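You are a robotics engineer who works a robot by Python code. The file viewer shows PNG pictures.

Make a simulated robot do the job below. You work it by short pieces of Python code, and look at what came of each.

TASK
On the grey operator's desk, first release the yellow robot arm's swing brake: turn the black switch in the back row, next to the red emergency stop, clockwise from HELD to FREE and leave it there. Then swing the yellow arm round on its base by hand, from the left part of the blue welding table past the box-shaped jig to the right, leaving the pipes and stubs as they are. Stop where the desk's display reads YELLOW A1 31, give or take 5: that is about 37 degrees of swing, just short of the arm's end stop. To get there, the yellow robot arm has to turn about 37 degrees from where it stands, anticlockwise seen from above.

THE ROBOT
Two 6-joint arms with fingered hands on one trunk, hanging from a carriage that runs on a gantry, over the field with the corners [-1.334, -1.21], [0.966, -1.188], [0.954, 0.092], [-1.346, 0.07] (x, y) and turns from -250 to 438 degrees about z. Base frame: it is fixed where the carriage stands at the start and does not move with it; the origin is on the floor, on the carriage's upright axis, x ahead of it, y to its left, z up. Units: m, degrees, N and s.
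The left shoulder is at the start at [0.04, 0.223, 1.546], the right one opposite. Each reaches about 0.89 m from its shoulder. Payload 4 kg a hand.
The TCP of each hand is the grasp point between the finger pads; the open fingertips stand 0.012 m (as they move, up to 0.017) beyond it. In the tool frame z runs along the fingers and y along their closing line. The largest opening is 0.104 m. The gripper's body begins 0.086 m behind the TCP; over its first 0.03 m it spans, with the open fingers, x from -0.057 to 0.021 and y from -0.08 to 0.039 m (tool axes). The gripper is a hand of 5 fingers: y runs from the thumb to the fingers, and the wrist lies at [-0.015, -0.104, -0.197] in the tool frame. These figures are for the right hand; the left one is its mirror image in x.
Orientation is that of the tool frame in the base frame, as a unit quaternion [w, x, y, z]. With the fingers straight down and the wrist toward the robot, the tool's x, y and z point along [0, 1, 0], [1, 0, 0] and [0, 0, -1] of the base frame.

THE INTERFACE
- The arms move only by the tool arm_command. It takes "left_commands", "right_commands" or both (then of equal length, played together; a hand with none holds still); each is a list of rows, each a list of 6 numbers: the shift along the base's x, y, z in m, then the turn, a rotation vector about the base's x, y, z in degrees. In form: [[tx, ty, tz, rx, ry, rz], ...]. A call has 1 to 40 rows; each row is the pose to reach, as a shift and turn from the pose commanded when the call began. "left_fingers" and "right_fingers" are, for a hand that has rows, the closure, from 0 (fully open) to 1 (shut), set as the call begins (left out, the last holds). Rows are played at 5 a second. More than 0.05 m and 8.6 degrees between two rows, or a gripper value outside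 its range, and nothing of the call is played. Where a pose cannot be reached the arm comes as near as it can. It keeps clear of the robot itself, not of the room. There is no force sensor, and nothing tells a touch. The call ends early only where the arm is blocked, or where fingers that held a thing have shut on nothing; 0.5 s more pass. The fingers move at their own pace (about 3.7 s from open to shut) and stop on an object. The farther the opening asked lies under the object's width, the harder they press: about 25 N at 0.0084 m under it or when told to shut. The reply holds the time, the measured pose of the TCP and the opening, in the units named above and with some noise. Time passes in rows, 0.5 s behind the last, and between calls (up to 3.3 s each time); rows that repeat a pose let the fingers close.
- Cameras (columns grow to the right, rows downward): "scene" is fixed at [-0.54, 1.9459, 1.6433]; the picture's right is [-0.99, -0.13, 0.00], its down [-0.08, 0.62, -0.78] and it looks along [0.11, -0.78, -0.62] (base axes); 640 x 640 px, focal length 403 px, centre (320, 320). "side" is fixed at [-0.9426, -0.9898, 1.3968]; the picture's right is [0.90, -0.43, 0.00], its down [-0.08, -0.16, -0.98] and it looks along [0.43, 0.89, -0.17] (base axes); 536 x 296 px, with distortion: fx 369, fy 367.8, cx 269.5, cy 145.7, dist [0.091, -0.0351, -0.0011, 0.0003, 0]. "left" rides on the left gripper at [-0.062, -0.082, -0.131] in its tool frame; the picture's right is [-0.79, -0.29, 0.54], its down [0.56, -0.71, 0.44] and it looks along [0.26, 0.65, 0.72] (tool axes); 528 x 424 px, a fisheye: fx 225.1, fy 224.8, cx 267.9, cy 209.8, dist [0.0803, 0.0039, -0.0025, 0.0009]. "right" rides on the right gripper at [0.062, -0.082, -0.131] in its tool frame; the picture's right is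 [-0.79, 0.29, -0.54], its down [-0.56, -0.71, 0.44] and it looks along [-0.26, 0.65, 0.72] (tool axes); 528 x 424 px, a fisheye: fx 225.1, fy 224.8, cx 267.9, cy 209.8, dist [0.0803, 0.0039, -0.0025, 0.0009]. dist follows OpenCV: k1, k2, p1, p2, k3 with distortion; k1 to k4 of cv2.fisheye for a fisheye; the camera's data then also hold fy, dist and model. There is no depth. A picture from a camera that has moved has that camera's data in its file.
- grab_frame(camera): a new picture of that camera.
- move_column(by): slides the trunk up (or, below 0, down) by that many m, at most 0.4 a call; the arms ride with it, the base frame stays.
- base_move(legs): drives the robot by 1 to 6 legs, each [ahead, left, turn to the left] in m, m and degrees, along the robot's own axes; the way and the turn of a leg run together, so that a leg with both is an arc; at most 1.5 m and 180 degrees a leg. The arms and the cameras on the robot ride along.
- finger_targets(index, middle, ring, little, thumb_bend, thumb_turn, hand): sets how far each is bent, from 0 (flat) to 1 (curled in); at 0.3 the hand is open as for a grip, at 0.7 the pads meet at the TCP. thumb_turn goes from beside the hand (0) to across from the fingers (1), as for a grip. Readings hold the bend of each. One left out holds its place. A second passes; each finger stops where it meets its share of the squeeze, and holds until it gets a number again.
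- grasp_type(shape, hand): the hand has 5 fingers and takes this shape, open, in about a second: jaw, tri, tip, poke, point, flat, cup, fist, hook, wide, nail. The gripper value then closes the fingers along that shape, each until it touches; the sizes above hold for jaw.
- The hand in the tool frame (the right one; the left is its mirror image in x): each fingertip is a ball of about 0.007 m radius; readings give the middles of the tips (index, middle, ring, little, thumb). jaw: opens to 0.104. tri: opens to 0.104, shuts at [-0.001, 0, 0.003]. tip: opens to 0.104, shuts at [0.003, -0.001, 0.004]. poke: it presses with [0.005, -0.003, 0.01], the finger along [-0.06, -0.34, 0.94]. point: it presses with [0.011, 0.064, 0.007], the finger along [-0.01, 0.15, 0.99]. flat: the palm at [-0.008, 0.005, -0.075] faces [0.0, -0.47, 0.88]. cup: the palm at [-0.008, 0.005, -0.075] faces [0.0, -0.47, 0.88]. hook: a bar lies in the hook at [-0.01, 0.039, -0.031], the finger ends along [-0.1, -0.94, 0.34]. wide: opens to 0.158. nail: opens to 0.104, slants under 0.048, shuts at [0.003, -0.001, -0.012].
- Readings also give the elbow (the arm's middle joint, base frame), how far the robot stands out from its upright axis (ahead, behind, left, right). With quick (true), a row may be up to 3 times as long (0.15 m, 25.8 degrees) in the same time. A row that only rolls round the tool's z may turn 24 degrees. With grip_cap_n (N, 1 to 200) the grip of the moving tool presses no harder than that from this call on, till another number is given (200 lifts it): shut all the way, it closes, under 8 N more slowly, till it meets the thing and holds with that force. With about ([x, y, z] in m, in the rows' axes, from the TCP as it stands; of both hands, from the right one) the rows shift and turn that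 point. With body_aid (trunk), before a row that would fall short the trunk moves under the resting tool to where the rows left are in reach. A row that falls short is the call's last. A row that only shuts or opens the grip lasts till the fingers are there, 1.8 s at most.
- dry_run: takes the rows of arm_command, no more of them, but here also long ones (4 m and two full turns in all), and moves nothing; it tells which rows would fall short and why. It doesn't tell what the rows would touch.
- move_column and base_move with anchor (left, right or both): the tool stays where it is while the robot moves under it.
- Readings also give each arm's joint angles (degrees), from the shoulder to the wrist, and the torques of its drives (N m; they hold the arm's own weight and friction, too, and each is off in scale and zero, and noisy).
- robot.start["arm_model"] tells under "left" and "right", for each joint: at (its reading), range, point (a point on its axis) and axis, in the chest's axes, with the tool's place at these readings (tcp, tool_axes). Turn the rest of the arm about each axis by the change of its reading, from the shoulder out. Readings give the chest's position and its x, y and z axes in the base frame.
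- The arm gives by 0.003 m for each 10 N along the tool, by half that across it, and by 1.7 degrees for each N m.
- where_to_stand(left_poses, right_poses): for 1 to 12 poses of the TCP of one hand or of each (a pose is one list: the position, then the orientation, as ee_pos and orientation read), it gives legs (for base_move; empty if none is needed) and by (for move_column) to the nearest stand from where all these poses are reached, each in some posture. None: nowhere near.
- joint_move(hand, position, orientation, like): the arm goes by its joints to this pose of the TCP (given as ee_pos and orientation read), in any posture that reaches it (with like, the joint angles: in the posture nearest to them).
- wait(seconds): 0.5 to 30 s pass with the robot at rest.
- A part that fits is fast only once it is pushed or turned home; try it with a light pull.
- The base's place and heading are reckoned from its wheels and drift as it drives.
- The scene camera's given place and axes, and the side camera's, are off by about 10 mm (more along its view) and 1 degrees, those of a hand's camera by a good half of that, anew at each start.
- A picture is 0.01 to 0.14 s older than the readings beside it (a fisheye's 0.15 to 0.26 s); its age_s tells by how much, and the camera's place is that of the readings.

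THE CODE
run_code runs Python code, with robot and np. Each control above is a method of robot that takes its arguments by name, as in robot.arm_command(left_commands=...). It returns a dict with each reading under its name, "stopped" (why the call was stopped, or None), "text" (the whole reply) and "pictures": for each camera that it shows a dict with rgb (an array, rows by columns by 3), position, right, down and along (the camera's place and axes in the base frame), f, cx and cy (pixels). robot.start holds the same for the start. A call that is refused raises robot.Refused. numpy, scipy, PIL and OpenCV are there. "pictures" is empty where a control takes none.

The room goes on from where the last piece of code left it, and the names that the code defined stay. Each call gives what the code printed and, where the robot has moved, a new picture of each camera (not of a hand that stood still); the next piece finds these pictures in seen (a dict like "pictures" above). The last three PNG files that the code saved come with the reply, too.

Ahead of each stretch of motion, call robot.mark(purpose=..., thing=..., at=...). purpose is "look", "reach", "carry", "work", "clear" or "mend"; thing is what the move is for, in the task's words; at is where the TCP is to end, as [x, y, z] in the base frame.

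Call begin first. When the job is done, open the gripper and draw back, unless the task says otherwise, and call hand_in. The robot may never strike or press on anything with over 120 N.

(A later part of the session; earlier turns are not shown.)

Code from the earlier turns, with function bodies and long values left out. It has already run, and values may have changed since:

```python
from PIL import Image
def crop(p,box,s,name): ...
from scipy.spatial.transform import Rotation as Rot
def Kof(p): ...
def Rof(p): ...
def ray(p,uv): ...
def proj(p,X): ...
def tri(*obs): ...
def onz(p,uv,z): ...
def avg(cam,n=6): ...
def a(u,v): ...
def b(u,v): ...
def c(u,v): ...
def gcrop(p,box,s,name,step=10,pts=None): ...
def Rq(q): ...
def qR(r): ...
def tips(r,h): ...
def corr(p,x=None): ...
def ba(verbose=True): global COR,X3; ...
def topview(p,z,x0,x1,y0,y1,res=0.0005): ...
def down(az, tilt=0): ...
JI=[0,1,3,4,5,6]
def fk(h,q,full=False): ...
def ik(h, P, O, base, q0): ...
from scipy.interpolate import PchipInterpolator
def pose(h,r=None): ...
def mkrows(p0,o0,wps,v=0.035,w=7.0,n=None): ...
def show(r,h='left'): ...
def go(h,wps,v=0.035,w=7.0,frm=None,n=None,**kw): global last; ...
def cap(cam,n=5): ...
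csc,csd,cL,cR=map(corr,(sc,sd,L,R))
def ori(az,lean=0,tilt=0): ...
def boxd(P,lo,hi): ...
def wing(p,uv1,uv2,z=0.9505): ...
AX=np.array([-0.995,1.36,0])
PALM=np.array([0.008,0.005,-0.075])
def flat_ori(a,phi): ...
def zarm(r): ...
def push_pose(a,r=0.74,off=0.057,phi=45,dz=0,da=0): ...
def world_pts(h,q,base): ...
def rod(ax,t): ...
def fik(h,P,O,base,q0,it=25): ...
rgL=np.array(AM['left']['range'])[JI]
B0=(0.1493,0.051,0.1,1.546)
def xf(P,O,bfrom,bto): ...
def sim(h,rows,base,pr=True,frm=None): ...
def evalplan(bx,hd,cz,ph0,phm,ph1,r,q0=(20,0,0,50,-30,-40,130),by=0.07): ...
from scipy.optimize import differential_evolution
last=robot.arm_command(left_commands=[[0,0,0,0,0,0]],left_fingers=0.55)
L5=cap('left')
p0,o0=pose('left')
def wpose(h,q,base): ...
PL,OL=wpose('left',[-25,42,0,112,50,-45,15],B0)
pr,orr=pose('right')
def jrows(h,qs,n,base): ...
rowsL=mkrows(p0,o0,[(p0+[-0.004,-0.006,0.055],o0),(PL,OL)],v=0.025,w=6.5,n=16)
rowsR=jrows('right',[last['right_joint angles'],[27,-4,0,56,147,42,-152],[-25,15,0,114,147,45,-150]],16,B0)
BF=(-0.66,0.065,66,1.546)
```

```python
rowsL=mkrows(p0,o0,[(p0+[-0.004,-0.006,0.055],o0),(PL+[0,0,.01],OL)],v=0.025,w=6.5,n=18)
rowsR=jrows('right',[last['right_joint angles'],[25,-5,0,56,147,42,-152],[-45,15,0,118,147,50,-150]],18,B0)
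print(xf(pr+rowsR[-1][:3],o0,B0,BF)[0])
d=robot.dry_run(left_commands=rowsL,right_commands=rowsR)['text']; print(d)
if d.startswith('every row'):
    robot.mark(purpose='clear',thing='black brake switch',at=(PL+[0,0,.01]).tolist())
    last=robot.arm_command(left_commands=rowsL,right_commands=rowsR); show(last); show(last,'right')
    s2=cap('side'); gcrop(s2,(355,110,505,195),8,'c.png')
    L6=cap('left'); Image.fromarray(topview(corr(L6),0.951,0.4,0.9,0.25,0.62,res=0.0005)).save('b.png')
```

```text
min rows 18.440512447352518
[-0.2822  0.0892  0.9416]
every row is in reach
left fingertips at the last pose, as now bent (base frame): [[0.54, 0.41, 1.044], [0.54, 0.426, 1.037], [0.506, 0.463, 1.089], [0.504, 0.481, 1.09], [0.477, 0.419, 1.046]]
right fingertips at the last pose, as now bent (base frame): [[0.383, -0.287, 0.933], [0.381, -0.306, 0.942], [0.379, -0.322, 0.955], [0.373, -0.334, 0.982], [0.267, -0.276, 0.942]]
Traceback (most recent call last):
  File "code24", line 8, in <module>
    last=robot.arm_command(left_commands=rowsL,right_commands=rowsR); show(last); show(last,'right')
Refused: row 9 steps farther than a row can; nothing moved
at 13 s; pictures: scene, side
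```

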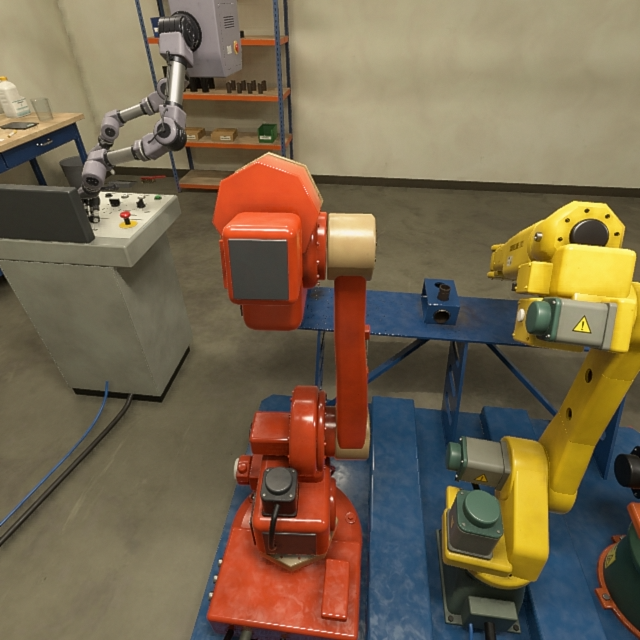

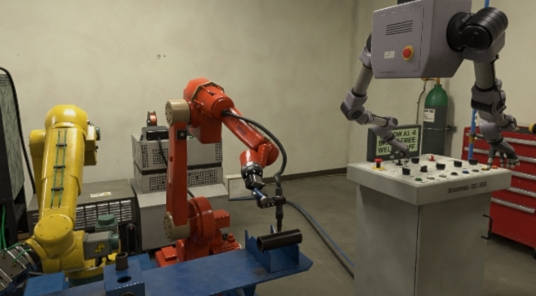

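```python
rowsL=mkrows(p0,o0,[(p0+[-0.004,-0.006,0.055],o0),(PL+[0,0,.01],OL)],v=0.025,w=6.5,n=19)
rowsR=jrows('right',[last['right_joint angles'],[25,-5,0,56,147,42,-152],[-40,15,0,118,147,48,-150]],19,B0)
print(xf(pr+rowsR[-1][:3],o0,B0,BF)[0])
d=robot.dry_run(left_commands=rowsL,right_commands=rowsR)['text']; print(d)
if d.startswith('every row'):
    robot.mark(purpose='clear',thing='black brake switch',at=(PL+[0,0,.01]).tolist())
    last=robot.arm_command(left_commands=rowsL,right_commands=rowsR); show(last); show(last,'right')
    s2=cap('side'); gcrop(s2,(355,110,505,195),8,'c.png')
    L6=cap('left'); Image.fromarray(topview(corr(L6),0.951,0.4,0.9,0.25,0.62,res=0.0005)).save('b.png')
    s3=cap('scene'); gcrop(s3,(60,140,210,250),8,'a.png')
```

```text
min rows 17.0091885389979
[-0.262   0.1443  0.9574]
every row is in reach
left fingertips at the last pose, as now bent (base frame): [[0.54, 0.41, 1.044], [0.54, 0.426, 1.037], [0.506, 0.463, 1.089], [0.504, 0.481, 1.09], [0.477, 0.419, 1.046]]
right fingertips at the last pose, as now bent (base frame): [[0.443, -0.281, 0.955], [0.44, -0.3, 0.964], [0.436, -0.317, 0.976], [0.428, -0.329, 1.003], [0.325, -0.273, 0.951]]
t 18.0 stopped None base [0.1508, 0.0521, 0.1] [0.1488, 0.0505, 1.5451]
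   left ee_pos [0.5094, 0.4189, 1.0464]
   left orientation [0.103, 0.699, 0.691, -0.15]
   left opening 0.0469
   left bend [0.52, 0.52, 0.95, 0.96, 0.52, 1.0]
   left fingertips [[-0.0087, 0.0307, 0.0038], [0.0103, 0.0306, 0.0043], [0.026, -0.007, -0.0552], [0.0419, -0.0089, -0.0618], [0.0004, -0.0312, 0.0023]]
   left joint angles [-26.1, 44.0, 0.0, 114.0, 49.5, -44.7, 17.7]
   left joint torques [3.9, 9.6, -0.3, 4.42, -0.86, 0.63, 0.03]
   left elbow [0.1112, 0.5123, 1.3089]
t 18.0 stopped None base [0.1508, 0.0521, 0.1] [0.1488, 0.0505, 1.5451]
   right ee_pos [0.3824, -0.279, 0.9584]
   right orientation [0.178, 0.745, 0.626, -0.146]
   right opening 0.1039
   right bend [0.3, 0.3, 0.3, 0.3, 0.3, 0.98]
   right fingertips [[0.0112, 0.0589, 0.0033], [-0.01, 0.0589, 0.0045], [-0.0314, 0.0601, 0.0002], [-0.0556, 0.0554, -0.0179], [-0.0001, -0.059, 0.0024]]
   right joint angles [-40.0, 15.0, 0.0, 118.0, 147.2, 48.0, -149.8]
   right joint torques [-2.47, 3.22, -0.37, 6.21, 0.15, -0.32, 0.14]
   right elbow [-0.0045, -0.2585, 1.2722]
at 18 s; pictures: scene, right, left, side, c.png, b.png, a.png
```

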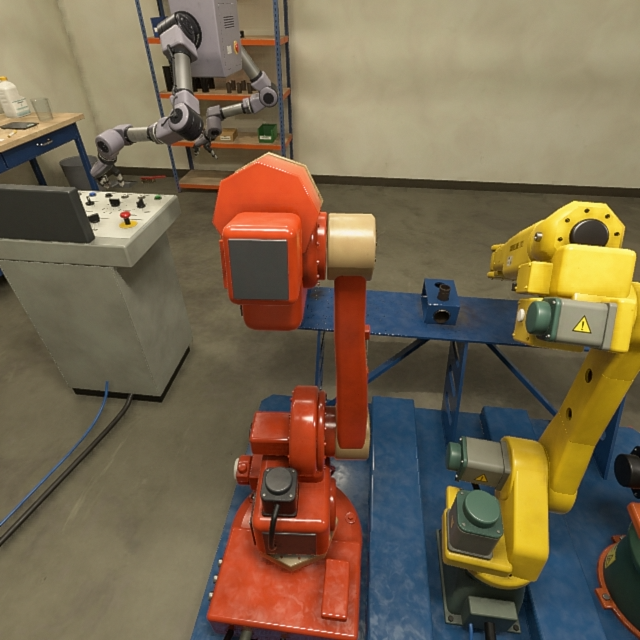

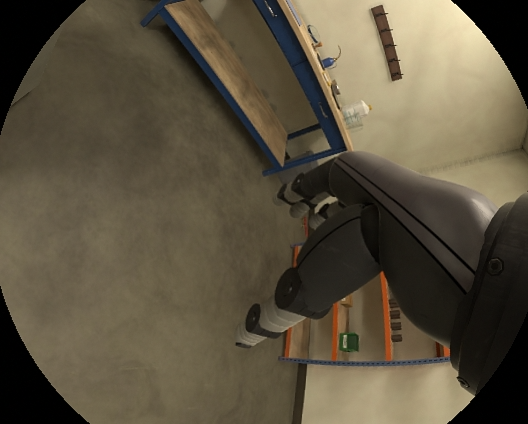

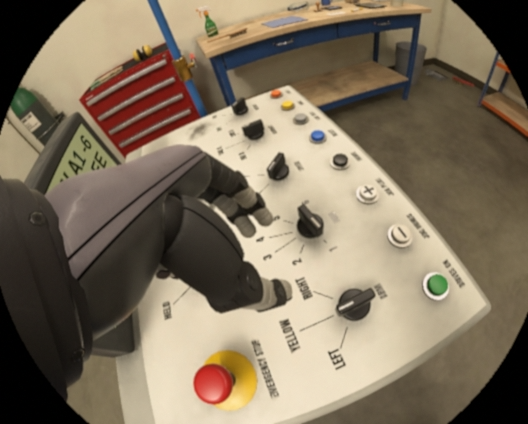

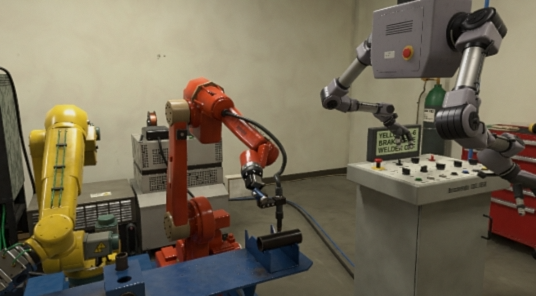

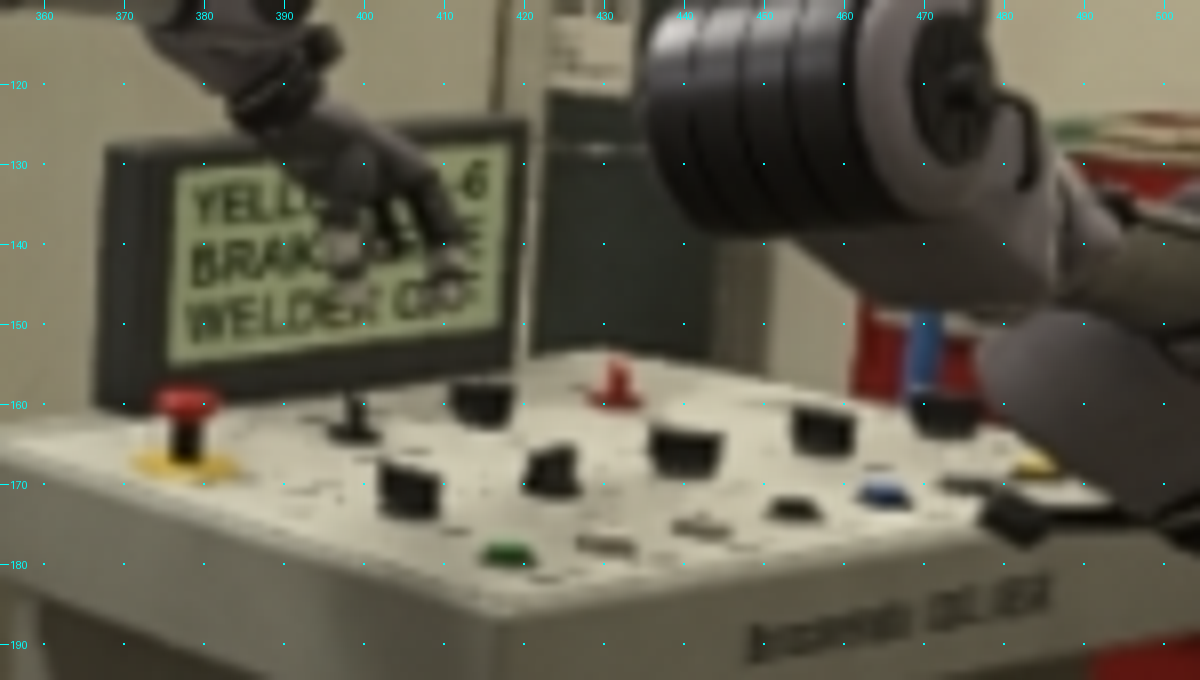

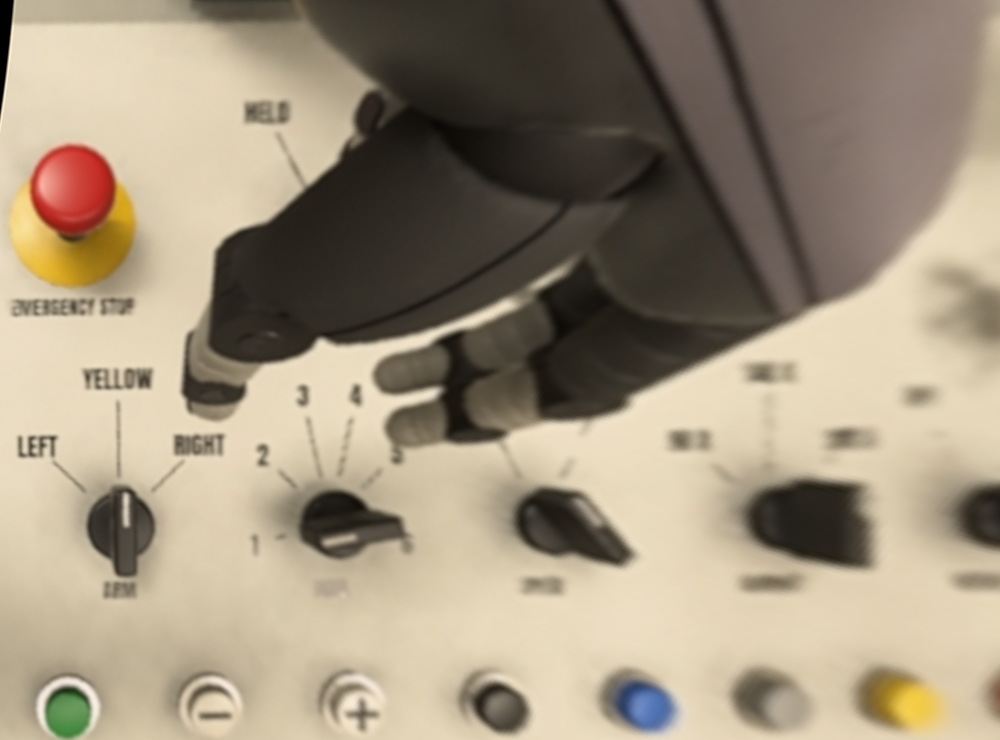

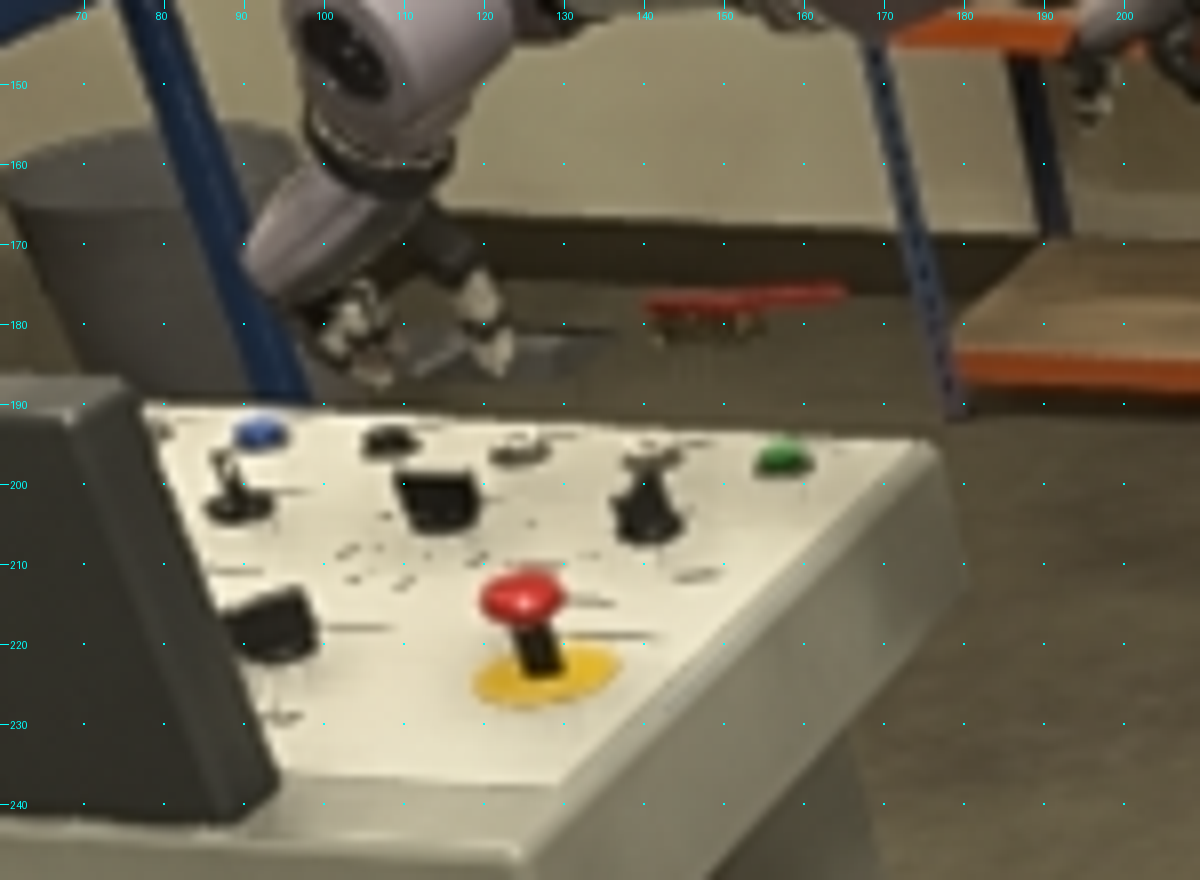

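```python
def leg_to(x,y,hd,twist=True):
    bx,by,bh=last['robot x, y, heading']; th=np.radians(hd-bh); a=np.radians(bh)+(th/2 if twist else 0)
    v=np.array([[np.cos(a),np.sin(a)],[-np.sin(a),np.cos(a)]])@[x-bx,y-by]
    if twist: v=v/np.sinc(th/2/np.pi)
    return [float(v[0]),float(v[1]),float(hd-bh)]
robot.mark(purpose='reach',thing='yellow robot arm',at=push_pose(-6,r=.69,off=.07,phi=55)[0].tolist())
lg=leg_to(-0.17,-0.36,26); print(lg)
last=robot.base_move(legs=[lg]); show(last)
b_=last['robot x, y, heading']; TW=np.hypot(b_[0]+0.17,b_[1]+0.36)<0.04; print('twist',TW)
if not last['stopped']:
    last=robot.base_move(legs=[leg_to(-0.66,-0.33,66,TW)]); show(last)
```

```text
[-0.40904129259491373, -0.3318379276286371, 25.9]
t 21.2 stopped None base [-0.1753, -0.3519, 25.6] [-0.1745, -0.3537, 1.546]
   left ee_pos [-0.0076, 0.1327, 1.0461]
   left orientation [0.134, 0.532, 0.827, -0.124]
   left opening 0.0469
   left bend [0.52, 0.52, 0.95, 0.96, 0.52, 1.0]
   left fingertips [[-0.0087, 0.0307, 0.0038], [0.0103, 0.0306, 0.0043], [0.026, -0.007, -0.0552], [0.0419, -0.0089, -0.0618], [0.0004, -0.0312, 0.0023]]
   left joint angles [-26.0, 44.0, 0.0, 114.0, 49.5, -44.7, 17.7]
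   left joint torques [3.93, 9.59, -0.41, 4.51, -0.8, 0.63, 0.02]
   left elbow [-0.4096, 0.0464, 1.3115]
twist True
t 24.4 stopped None base [-0.6549, -0.3325, 66.3] [-0.6551, -0.3319, 1.5457]
   left ee_pos [-0.8476, 0.1456, 1.047]
   left orientation [0.169, 0.208, 0.961, -0.07]
   left opening 0.0469
   left bend [0.52, 0.52, 0.95, 0.96, 0.52, 1.0]
   left fingertips [[-0.0087, 0.0307, 0.0038], [0.0103, 0.0306, 0.0043], [0.026, -0.007, -0.0552], [0.0419, -0.0089, -0.0618], [0.0004, -0.0312, 0.0023]]
   left joint angles [-26.1, 44.0, 0.0, 114.0, 49.5, -44.7, 17.7]
   left joint torques [4.27, 9.24, -0.35, 4.52, -0.85, 0.61, 0.05]
   left elbow [-1.0955, -0.1858, 1.3101]
at 24 s; pictures: scene, right, left, side
```

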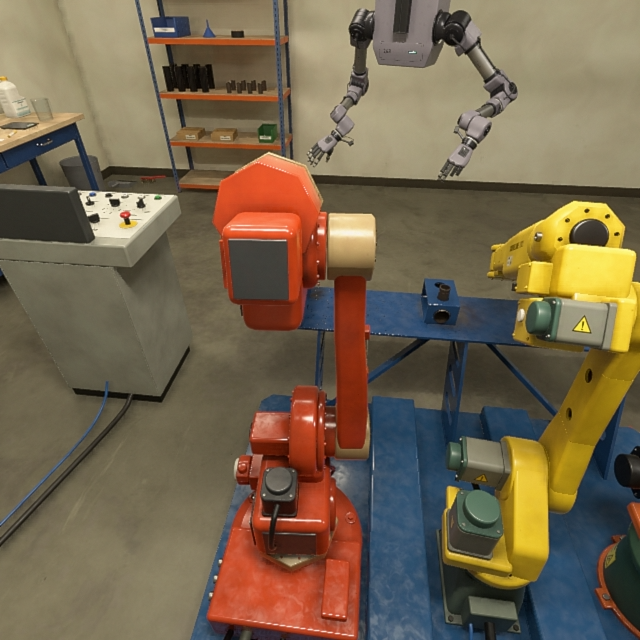

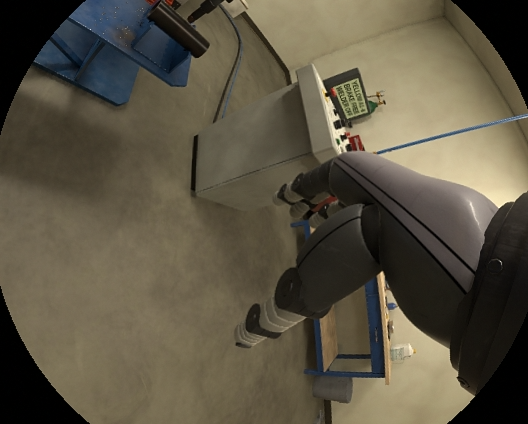

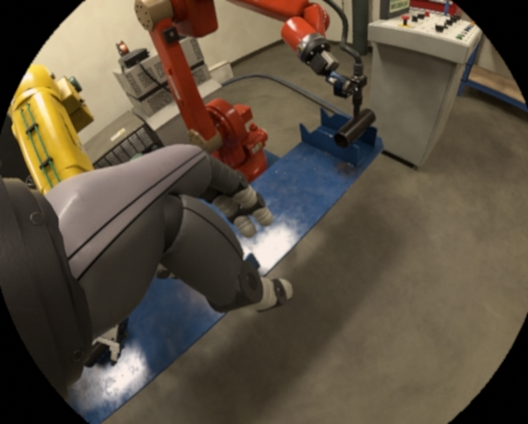

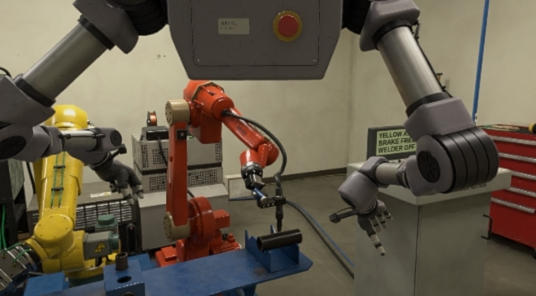

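```python
L7=cap('left'); R7=cap('right')
def curbase():
    c=last['chest position']; ax=np.array(last['chest axes'])[0]; return (c[0],c[1],float(np.degrees(np.arctan2(ax[1],ax[0]))),c[2])
BC=curbase(); print(BC)
BF2=(-0.67,0.065,66.3,1.43)
Ppre,Opre=xf(*push_pose(-6,r=.70,off=.11,phi=55),BF2,BC); print(Ppre)
p0,o0=pose('left')
Pm=Ppre+[0.05,-0.06,0.01]
rows=mkrows(p0,o0,[(Pm,Opre)],v=0.03,w=6.5)
_=sim('left',rows,BC)
d=robot.dry_run(left_commands=rows)['text']; print(d)
if d.startswith('every row'):
    last=robot.grasp_type(shape='flat',hand='left')
    last=robot.arm_command(left_commands=rows); show(last)
    L8=cap('left'); r8=last; gcrop(L8,(0,0,528,424),2.6,'a.png',step=40)
```

```text
(-0.6551, -0.3319, 66.30336795684816, 1.5457)
[-1.092   0.2954  1.0555]
[-0.855  0.149  1.048] [-27.  46.   0. 113.  52. -42.  21.] 0.0 el [-1.1  -0.18  1.32] wr [-0.97  0.1   1.23] disp 1.538
[-0.864  0.153  1.049] [-28.  49.   0. 112.  54. -40.  24.] 0.0 el [-1.11 -0.17  1.33] wr [-0.98  0.1   1.23] disp 1.548
[-0.874  0.158  1.049] [-29.  51.   0. 110.  58. -37.  28.] 0.0 el [-1.12 -0.17  1.34] wr [-1.    0.11  1.23] disp 1.559
[-0.885  0.163  1.051] [-30.  54.   0. 109.  61. -34.  31.] 0.0 el [-1.13 -0.16  1.36] wr [-1.01  0.11  1.23] disp 1.572
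[-0.897  0.169  1.052] [-31.  57.   0. 107.  66. -31.  34.] 0.0 el [-1.14 -0.15  1.37] wr [-1.03  0.11  1.22] disp 1.585
[-0.91   0.175  1.053] [-32.  59.   0. 105.  71. -28.  37.] 0.0 el [-1.14 -0.15  1.38] wr [-1.04  0.12  1.22] disp 1.599
[-0.924  0.181  1.054] [-33.  62.   0. 103.  77. -26.  39.] 0.0 el [-1.15 -0.14  1.39] wr [-1.06  0.12  1.22] disp 1.613
[-0.938  0.187  1.056] [-33.  64.   0. 100.  84. -24.  39.] 0.0 el [-1.15 -0.13  1.4 ] wr [-1.08  0.12  1.22] disp 1.628
[-0.952  0.194  1.057] [-33.  66.   0.  98.  92. -23.  40.] 0.1 el [-1.15 -0.13  1.41] wr [-1.09  0.12  1.22] disp 1.642
[-0.966  0.2    1.058] [-33.  67.   0.  95. 100. -23.  39.] 0.0 el [-1.15 -0.12  1.42] wr [-1.11  0.12  1.21] disp 1.656
[-0.979  0.206  1.06 ] [-33.  68.   0.  92. 107. -23.  39.] 0.0 el [-1.15 -0.12  1.42] wr [-1.12  0.13  1.21] disp 1.668
[-0.992  0.212  1.061] [-32.  69.   0.  89. 113. -24.  39.] 0.0 el [-1.15 -0.12  1.42] wr [-1.13  0.13  1.21] disp 1.68
[-1.005  0.218  1.062] [-32.  69.   0.  86. 117. -26.  41.] 0.0 el [-1.15 -0.11  1.42] wr [-1.15  0.13  1.21] disp 1.691
[-1.016  0.223  1.063] [-31.  69.   0.  83. 120. -27.  42.] 0.0 el [-1.15 -0.11  1.42] wr [-1.16  0.13  1.21] disp 1.701
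[-1.026  0.228  1.064] [-30.  69.   0.  81. 122. -28.  45.] 0.0 el [-1.15 -0.11  1.42] wr [-1.16  0.13  1.21] disp 1.709
[-1.035  0.232  1.065] [-30.  69.   0.  79. 124. -29.  47.] 0.0 el [-1.15 -0.11  1.42] wr [-1.17  0.13  1.21] disp 1.716
[-1.042  0.235  1.065] [-29.  69.   0.  78. 125. -30.  49.] 0.1 el [-1.15 -0.11  1.42] wr [-1.18  0.13  1.21] disp 1.721
every row is in reach
left fingertips at the last pose, as now bent (base frame): [[-1.05, 0.26, 1.046], [-1.051, 0.245, 1.036], [-1.09, 0.201, 1.077], [-1.097, 0.185, 1.073], [-1.025, 0.218, 1.088]]
t 29.2 stopped None base [-0.6554, -0.3326, 66.3] [-0.6555, -0.332, 1.5457]
   left ee_pos [-1.0414, 0.2346, 1.0652]
   left orientation [0.518, -0.434, 0.712, -0.192]
   left opening 0.0959
   left bend [0.0, 0.0, 0.01, 0.0, 0.7, 0.0]
   left fingertips [[-0.0155, 0.0966, -0.025], [0.0101, 0.1061, -0.0188], [0.0349, 0.0974, -0.0238], [0.0592, 0.0752, -0.0366], [-0.0397, 0.0573, -0.0466]]
   left joint angles [-29.1, 68.8, 0.0, 78.3, 123.9, -30.0, 49.8]
   left joint torques [4.59, 14.96, -0.26, 0.46, -0.29, 0.24, -0.02]
   left elbow [-1.1497, -0.1105, 1.4221]
at 29 s; pictures: scene, left, side, a.png
```

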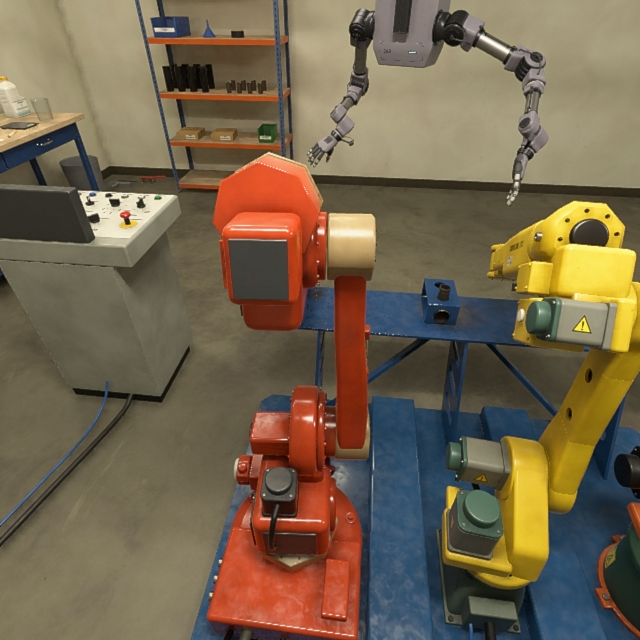

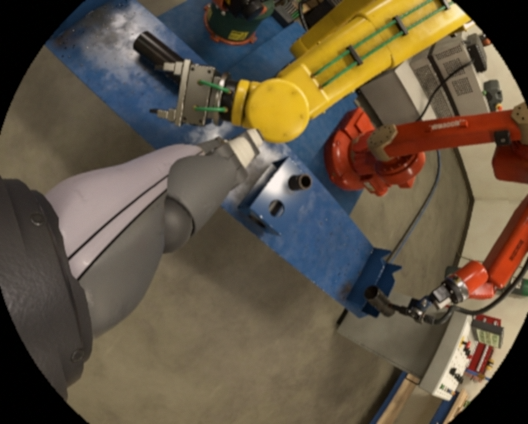

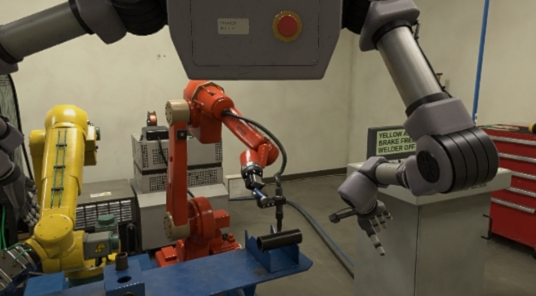

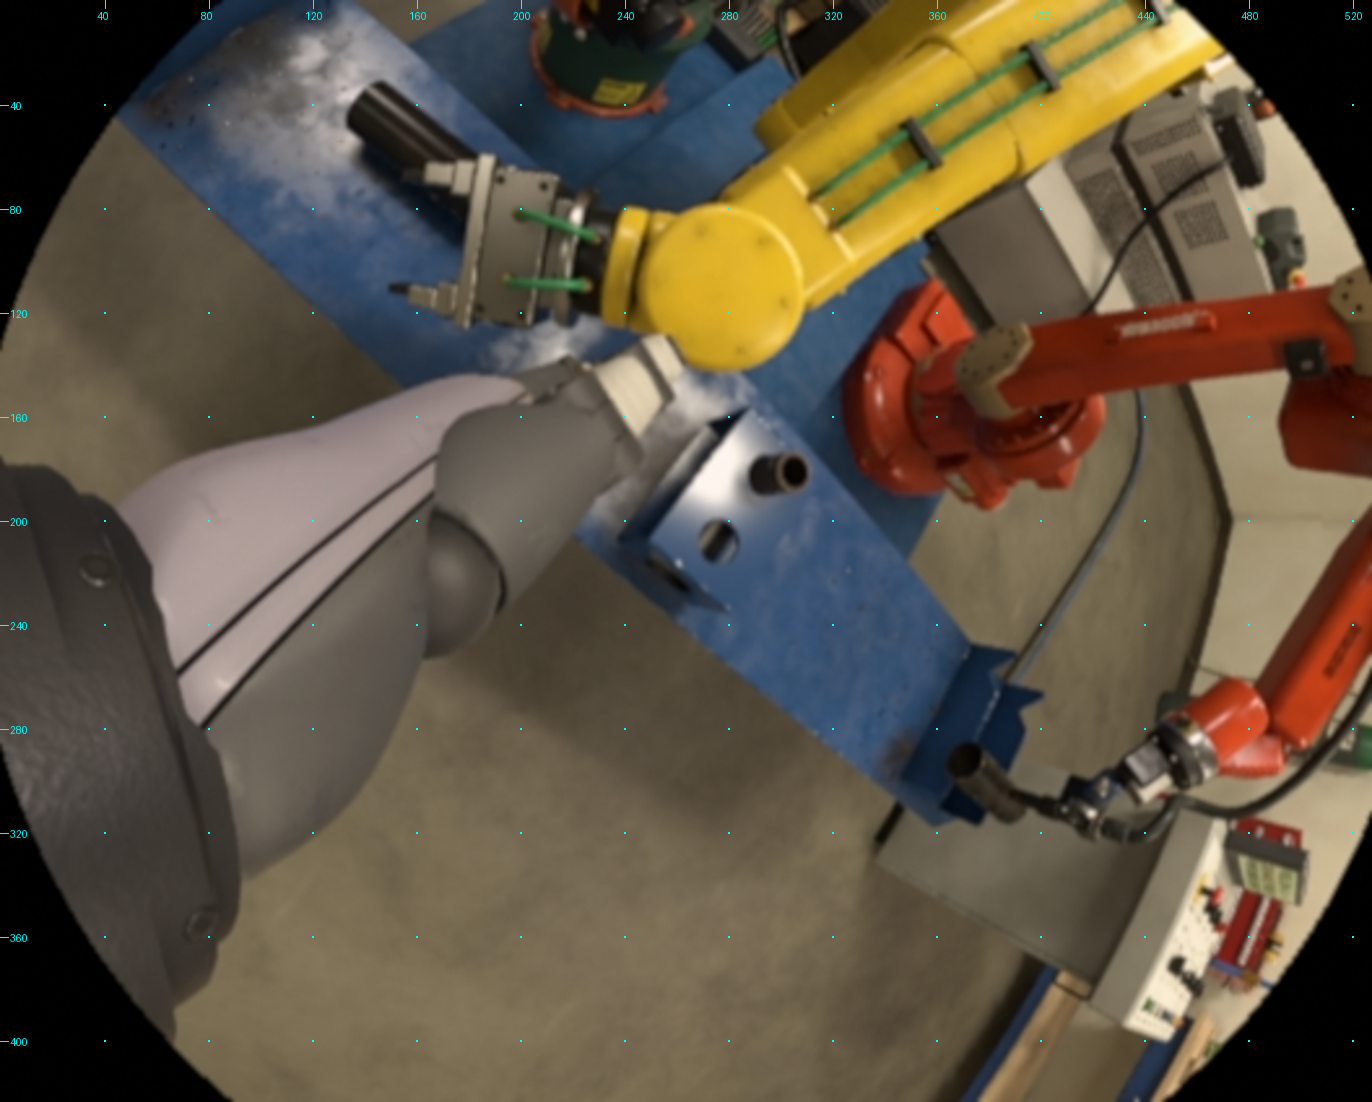

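```python
c8=corr(L8)
for n,uv in dict(stub=(303.8,181),hole=(275.5,207.8)).items(): print(n,proj(c8,X3[n]),uv,onz(c8,uv,X3[n][2])-X3[n])
def armc(P,a=-6):
    ar=np.radians(a); d=np.array(P)-AX; return np.array([d@[np.sin(ar),-np.cos(ar),0],d@[np.cos(ar),np.sin(ar),0],d[2]])
for n,(u1,u2) in dict(disc=((278,110),(53,226.5)),cl1=((355,54.5),(56.8,188.5)),cl2=((401,25),(59,166.5)),h1=((313,76),(52,207.5)),h2=((319,86),(59.3,206.5)),g1=((199,82),(3.5,256)),g2=((194.5,107.5),(13,265))).items():
    X,e=tri((c8,u1),(csd,u2)); print(n,X,e,armc(X))
print('torch',tri((c8,(418,318)),(csd,(281,200)),(corr(L7),(358,82))))
print('hose',tri((c8,(436,321)),(csd,(278,180)),(corr(L7),(357,58))))
print('pipe end',tri((c8,(371,292)),(csd,(260,244)),(corr(L7),(341,139))))
T8=tips(r8,'left'); s3=cap('scene'); gcrop(s3,(480,110,570,220),10,'b.png',pts=T8)
pts=[]
for r in (.6,.65,.7,.75,.8,.865):
    for off in (.057,-.057):
        P,O=push_pose(-6,r=r,off=off); pts.append(P+O.apply(PALM))
gcrop(c8,(230,0,470,160),6,'a.png',step=20,pts=pts); gcrop(csd,(0,95,130,296),6,'c.png',pts=pts)
```

```text
stub [[307.0526 181.2625]] (303.8, 181) [-0.0084 -0.0071  0.    ]
hole [[277.0688 208.5258]] (275.5, 207.8) [-0.0051 -0.0017  0.    ]
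disc [-1.0851  0.4599  0.8923] [0.0002, 0.0016] [0.9046 0.0045 0.8923]
cl1 [-1.0733  0.5913  0.9921] [0.0003, 0.0022] [0.7727 0.0025 0.9921]
cl2 [-1.0653  0.68    1.0562] [0.0005, 0.0034] [0.6836 0.0011 1.0562]
h1 [-1.0894  0.5294  0.9397] [0.0003, 0.0024] [ 0.8359 -0.0071  0.9397]
h2 [-1.0695  0.5258  0.9393] [0.0008, 0.0054] [0.8374 0.0131 0.9393]
g1 [-1.2194  0.4197  0.8345] [0.0001, 0.0006] [ 0.9586 -0.1249  0.8345]
g2 [-1.1935  0.3877  0.8115] [0.0001, 0.0008] [ 0.9877 -0.0958  0.8115]
torch (array([-0.2058,  0.4339,  0.8522]), [0.0038, 0.007, 0.0021])
hose (array([-0.2133,  0.4408,  0.9339]), [0.0104, 0.0176, 0.0032])
pipe end (array([-0.3029,  0.4401,  0.6627]), [0.0048, 0.004, 0.004])
at 29 s; pictures: b.png, a.png, c.png
```

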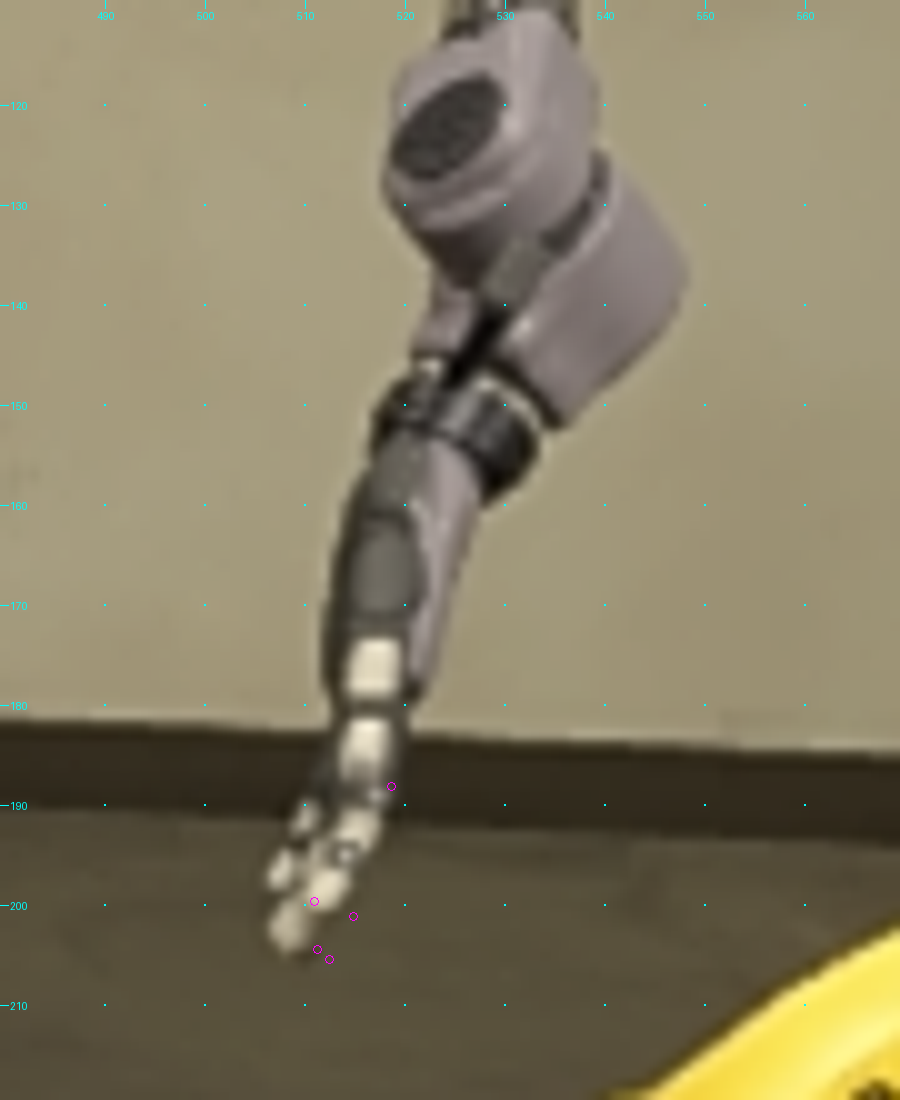

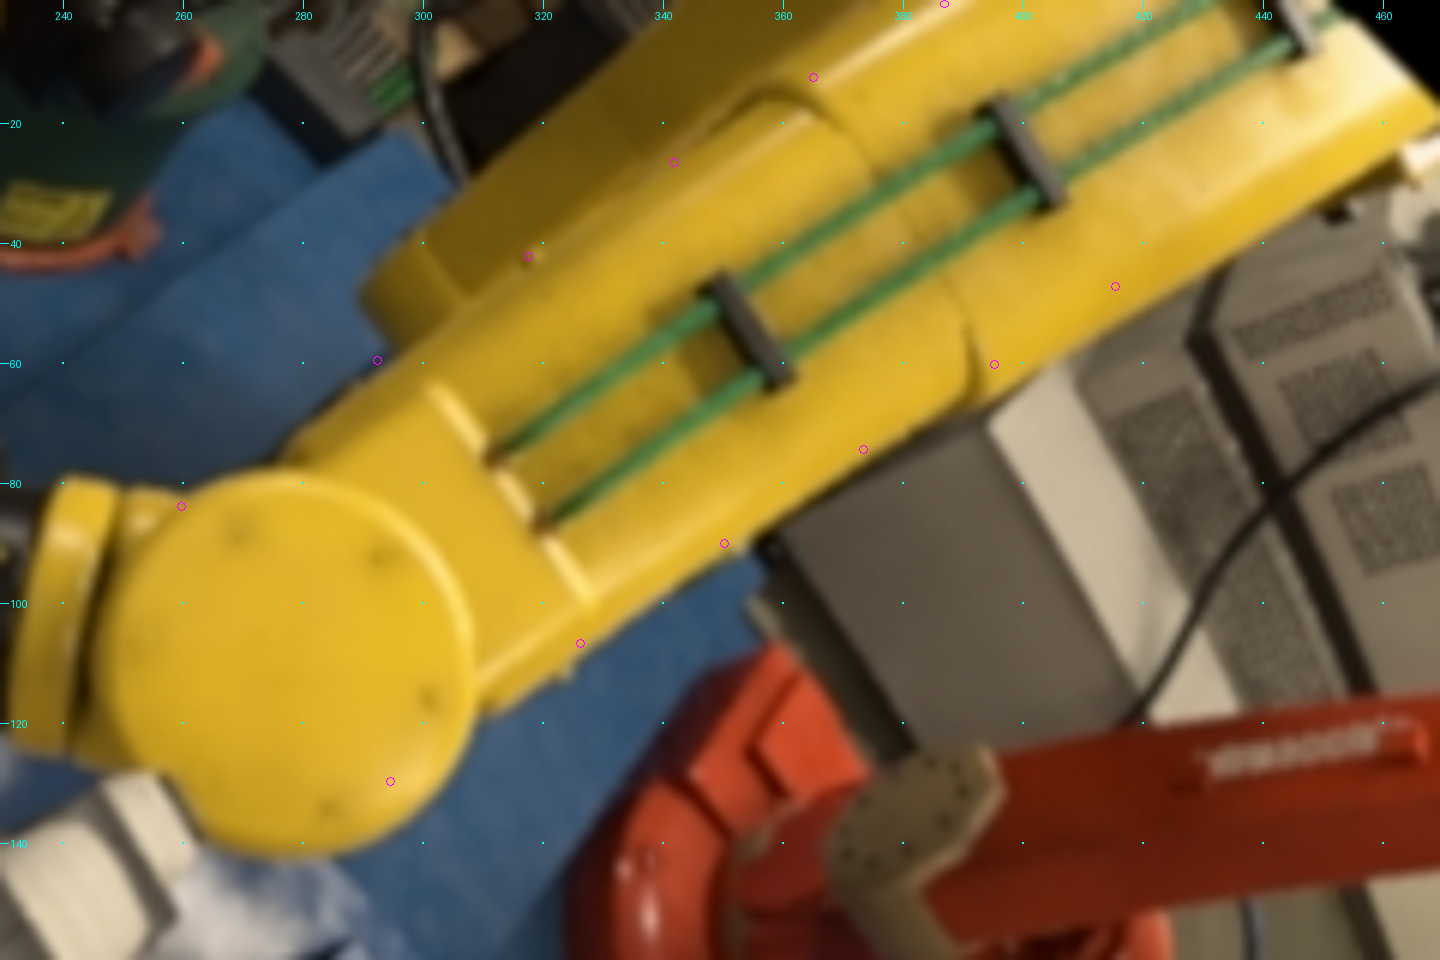

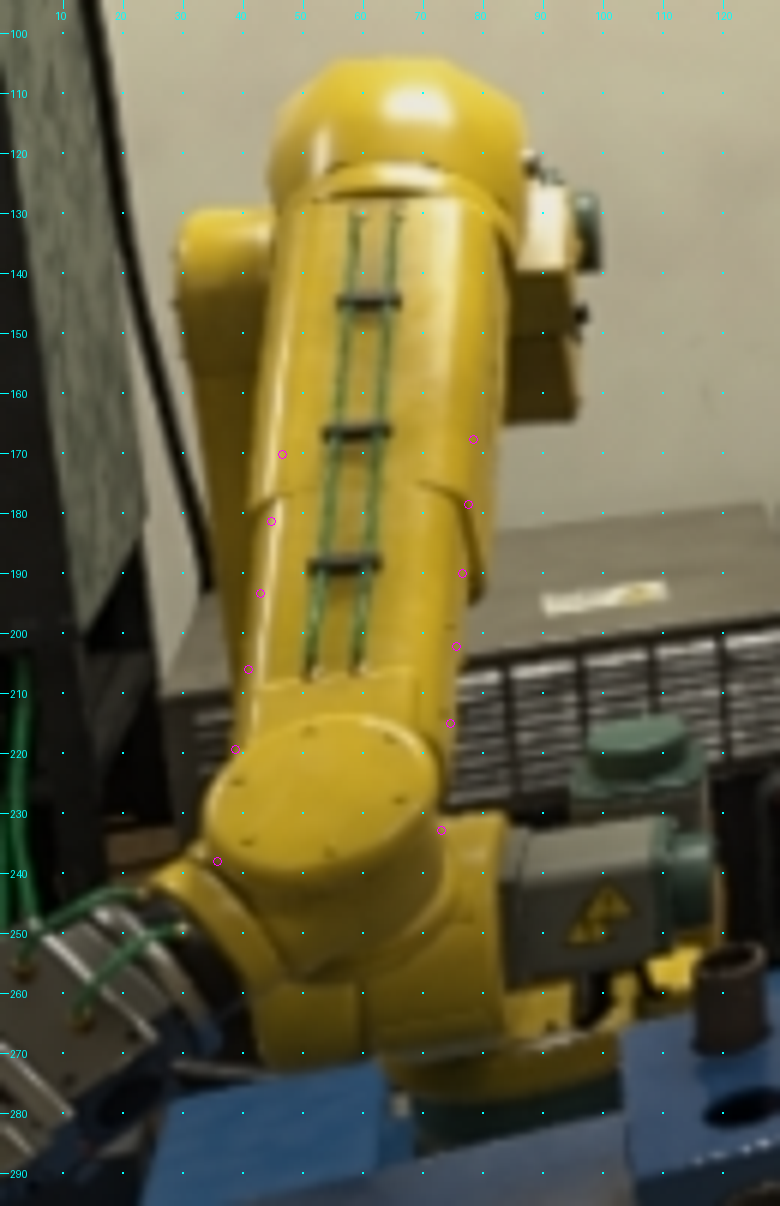

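```python
AX=np.array([-1.002,1.357,0])
for bx in (-0.64,-0.67,-0.70,-0.73):
    print(bx,[[round(float(evalplan(bx,hd,cz,55,55,56,0.725,by=0.065)[0])) for cz in (1.37,1.40,1.43)] for hd in (62,66.3,70,74)])
print(evalplan(-0.67,66.3,1.40,55,55,56,0.725,by=0.065)[1].round(0))
p0,o0=pose('left'); print(p0+o0.apply(PALM))
```

```text
-0.64 [[-50, -39, -50], [-17, -1, -50], [5, 6, -50], [2, 3, -50]]
-0.67 [[-50, -25, -7], [-2, 5, 7], [3, 3, 4], [-1, 0, 1]]
-0.7 [[-50, -12, 1], [-3, 4, 5], [0, 1, 2], [-3, -2, -1]]
-0.73 [[-50, -17, -1], [-1, 2, 3], [-2, -1, 0], [-6, -4, -3]]
[[-11.  63.   0.  56. 119. -49.  40.]
 [-20.  65.   0.  72. 117. -37.  52.]
 [-27.  62.   0.  90.  90. -25.  83.]
 [-24.  51.   0.  98.  55. -29. 112.]
 [-17.  38.   0. 102.  35. -40. 122.]
 [ -9.  24.   0. 101.  21. -49. 125.]
 [ -2.  11.   0.  97.   7. -54. 127.]
 [  6.   1.   0.  89.  -5. -54. 132.]
 [ 12.  -4.   0.  80. -15. -52. 138.]
 [ 20.  -8.   0.  68. -24. -49. 148.]]
[-1.112   0.2176  1.0863]
at 29 s; pictures: none, as the robot has not moved
```

```python
BC=curbase(); p0,o0=pose('left')
def torows(ps,frm=None):
    p0,o0=frm or pose('left'); return [[float(x) for x in list(P-p0)+list(np.degrees((O*o0.inv()).as_rotvec()))] for P,O in ps]
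for bx in (-0.70,-0.725):
    B=(bx,0.065,66.3,1.425)
    ps=[xf(*push_pose(a_,r=.72,off=.062,phi=55),B,BC) for a_ in np.arange(-7,35,1.5)]
    print(bx,len(ps),robot.dry_run(left_commands=torows(ps))['text'])
```

```text
-0.7 28 every row is in reach
left fingertips at the last pose, as now bent (base frame): [[-0.654, 0.393, 0.996], [-0.646, 0.382, 0.972], [-0.632, 0.36, 0.966], [-0.614, 0.33, 0.973], [-0.652, 0.388, 1.047]]
-0.725 28 every row is in reach
left fingertips at the last pose, as now bent (base frame): [[-0.629, 0.393, 0.996], [-0.621, 0.382, 0.972], [-0.607, 0.36, 0.966], [-0.589, 0.33, 0.973], [-0.627, 0.388, 1.047]]
at 29 s; pictures: scene, side
```

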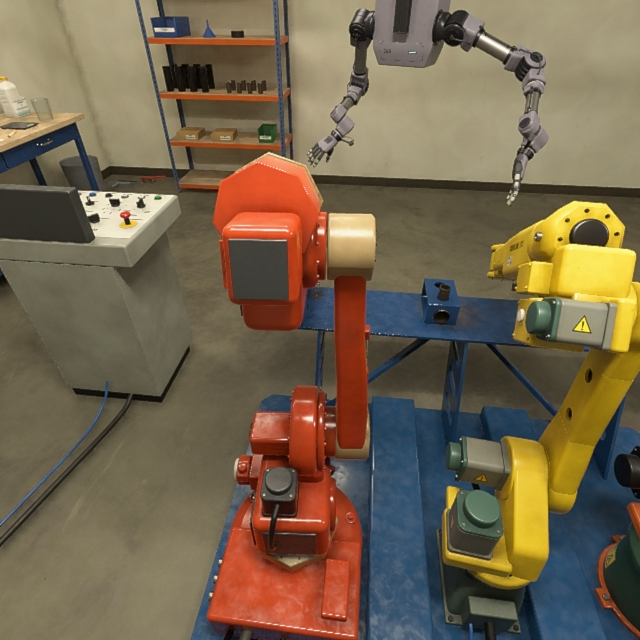

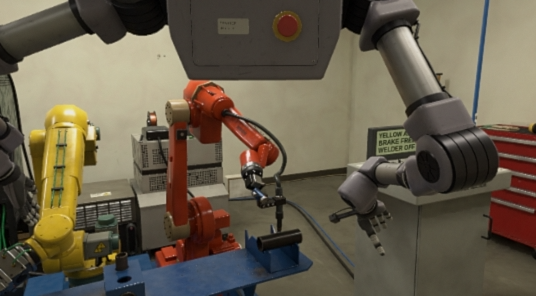

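```python
robot.mark(purpose='reach',thing='yellow robot arm, left side of its forearm',at=push_pose(-6,r=.72,off=.07,phi=55)[0].tolist())
last=robot.base_move(legs=[leg_to(-0.73,0.064,last['robot x, y, heading'][2])]); show(last)
L9=cap('left'); r9=last; T9=tips(last,'left'); p0,o0=pose('left')
print('palm',armc(p0+o0.apply(PALM)),[armc(t) for t in T9])
s2=cap('side'); s3=cap('scene')
gcrop(corr(s2),(0,95,130,296),6,'c.png',pts=T9)
gcrop(corr(L9),(0,0,528,424),2.4,'a.png',step=40,pts=[P+O.apply(PALM) for P,O in [push_pose(-6,r=r,off=.06) for r in (.65,.7,.75,.8)]])
```

```text
t 31.9 stopped None base [-0.7269, 0.0635, 66.2] [-0.7287, 0.064, 1.5462]
   left ee_pos [-1.1102, 0.6355, 1.0664]
   left orientation [0.517, -0.433, 0.713, -0.194]
   left opening 0.0959
   left bend [0.0, 0.0, 0.01, 0.0, 0.7, 0.0]
   left fingertips [[-0.0155, 0.0966, -0.025], [0.0101, 0.1061, -0.0188], [0.0349, 0.0974, -0.0238], [0.0592, 0.0752, -0.0366], [-0.0397, 0.0573, -0.0466]]
   left joint angles [-29.1, 68.7, 0.0, 78.3, 123.8, -30.0, 49.7]
   left joint torques [4.21, 15.32, -0.37, 0.69, -0.33, 0.29, -0.02]
   left elbow [-1.2234, 0.2906, 1.4233]
palm [ 0.7528 -0.1007  1.0875] [array([ 0.6741, -0.0997,  1.0151]), array([ 0.6887, -0.0989,  0.9912]), array([ 0.7148, -0.0993,  0.9853]), array([ 0.7494, -0.1002,  0.9926]), array([ 0.6797, -0.1001,  1.0657])]
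at 32 s; pictures: scene, right, left, side, c.png, a.png
```

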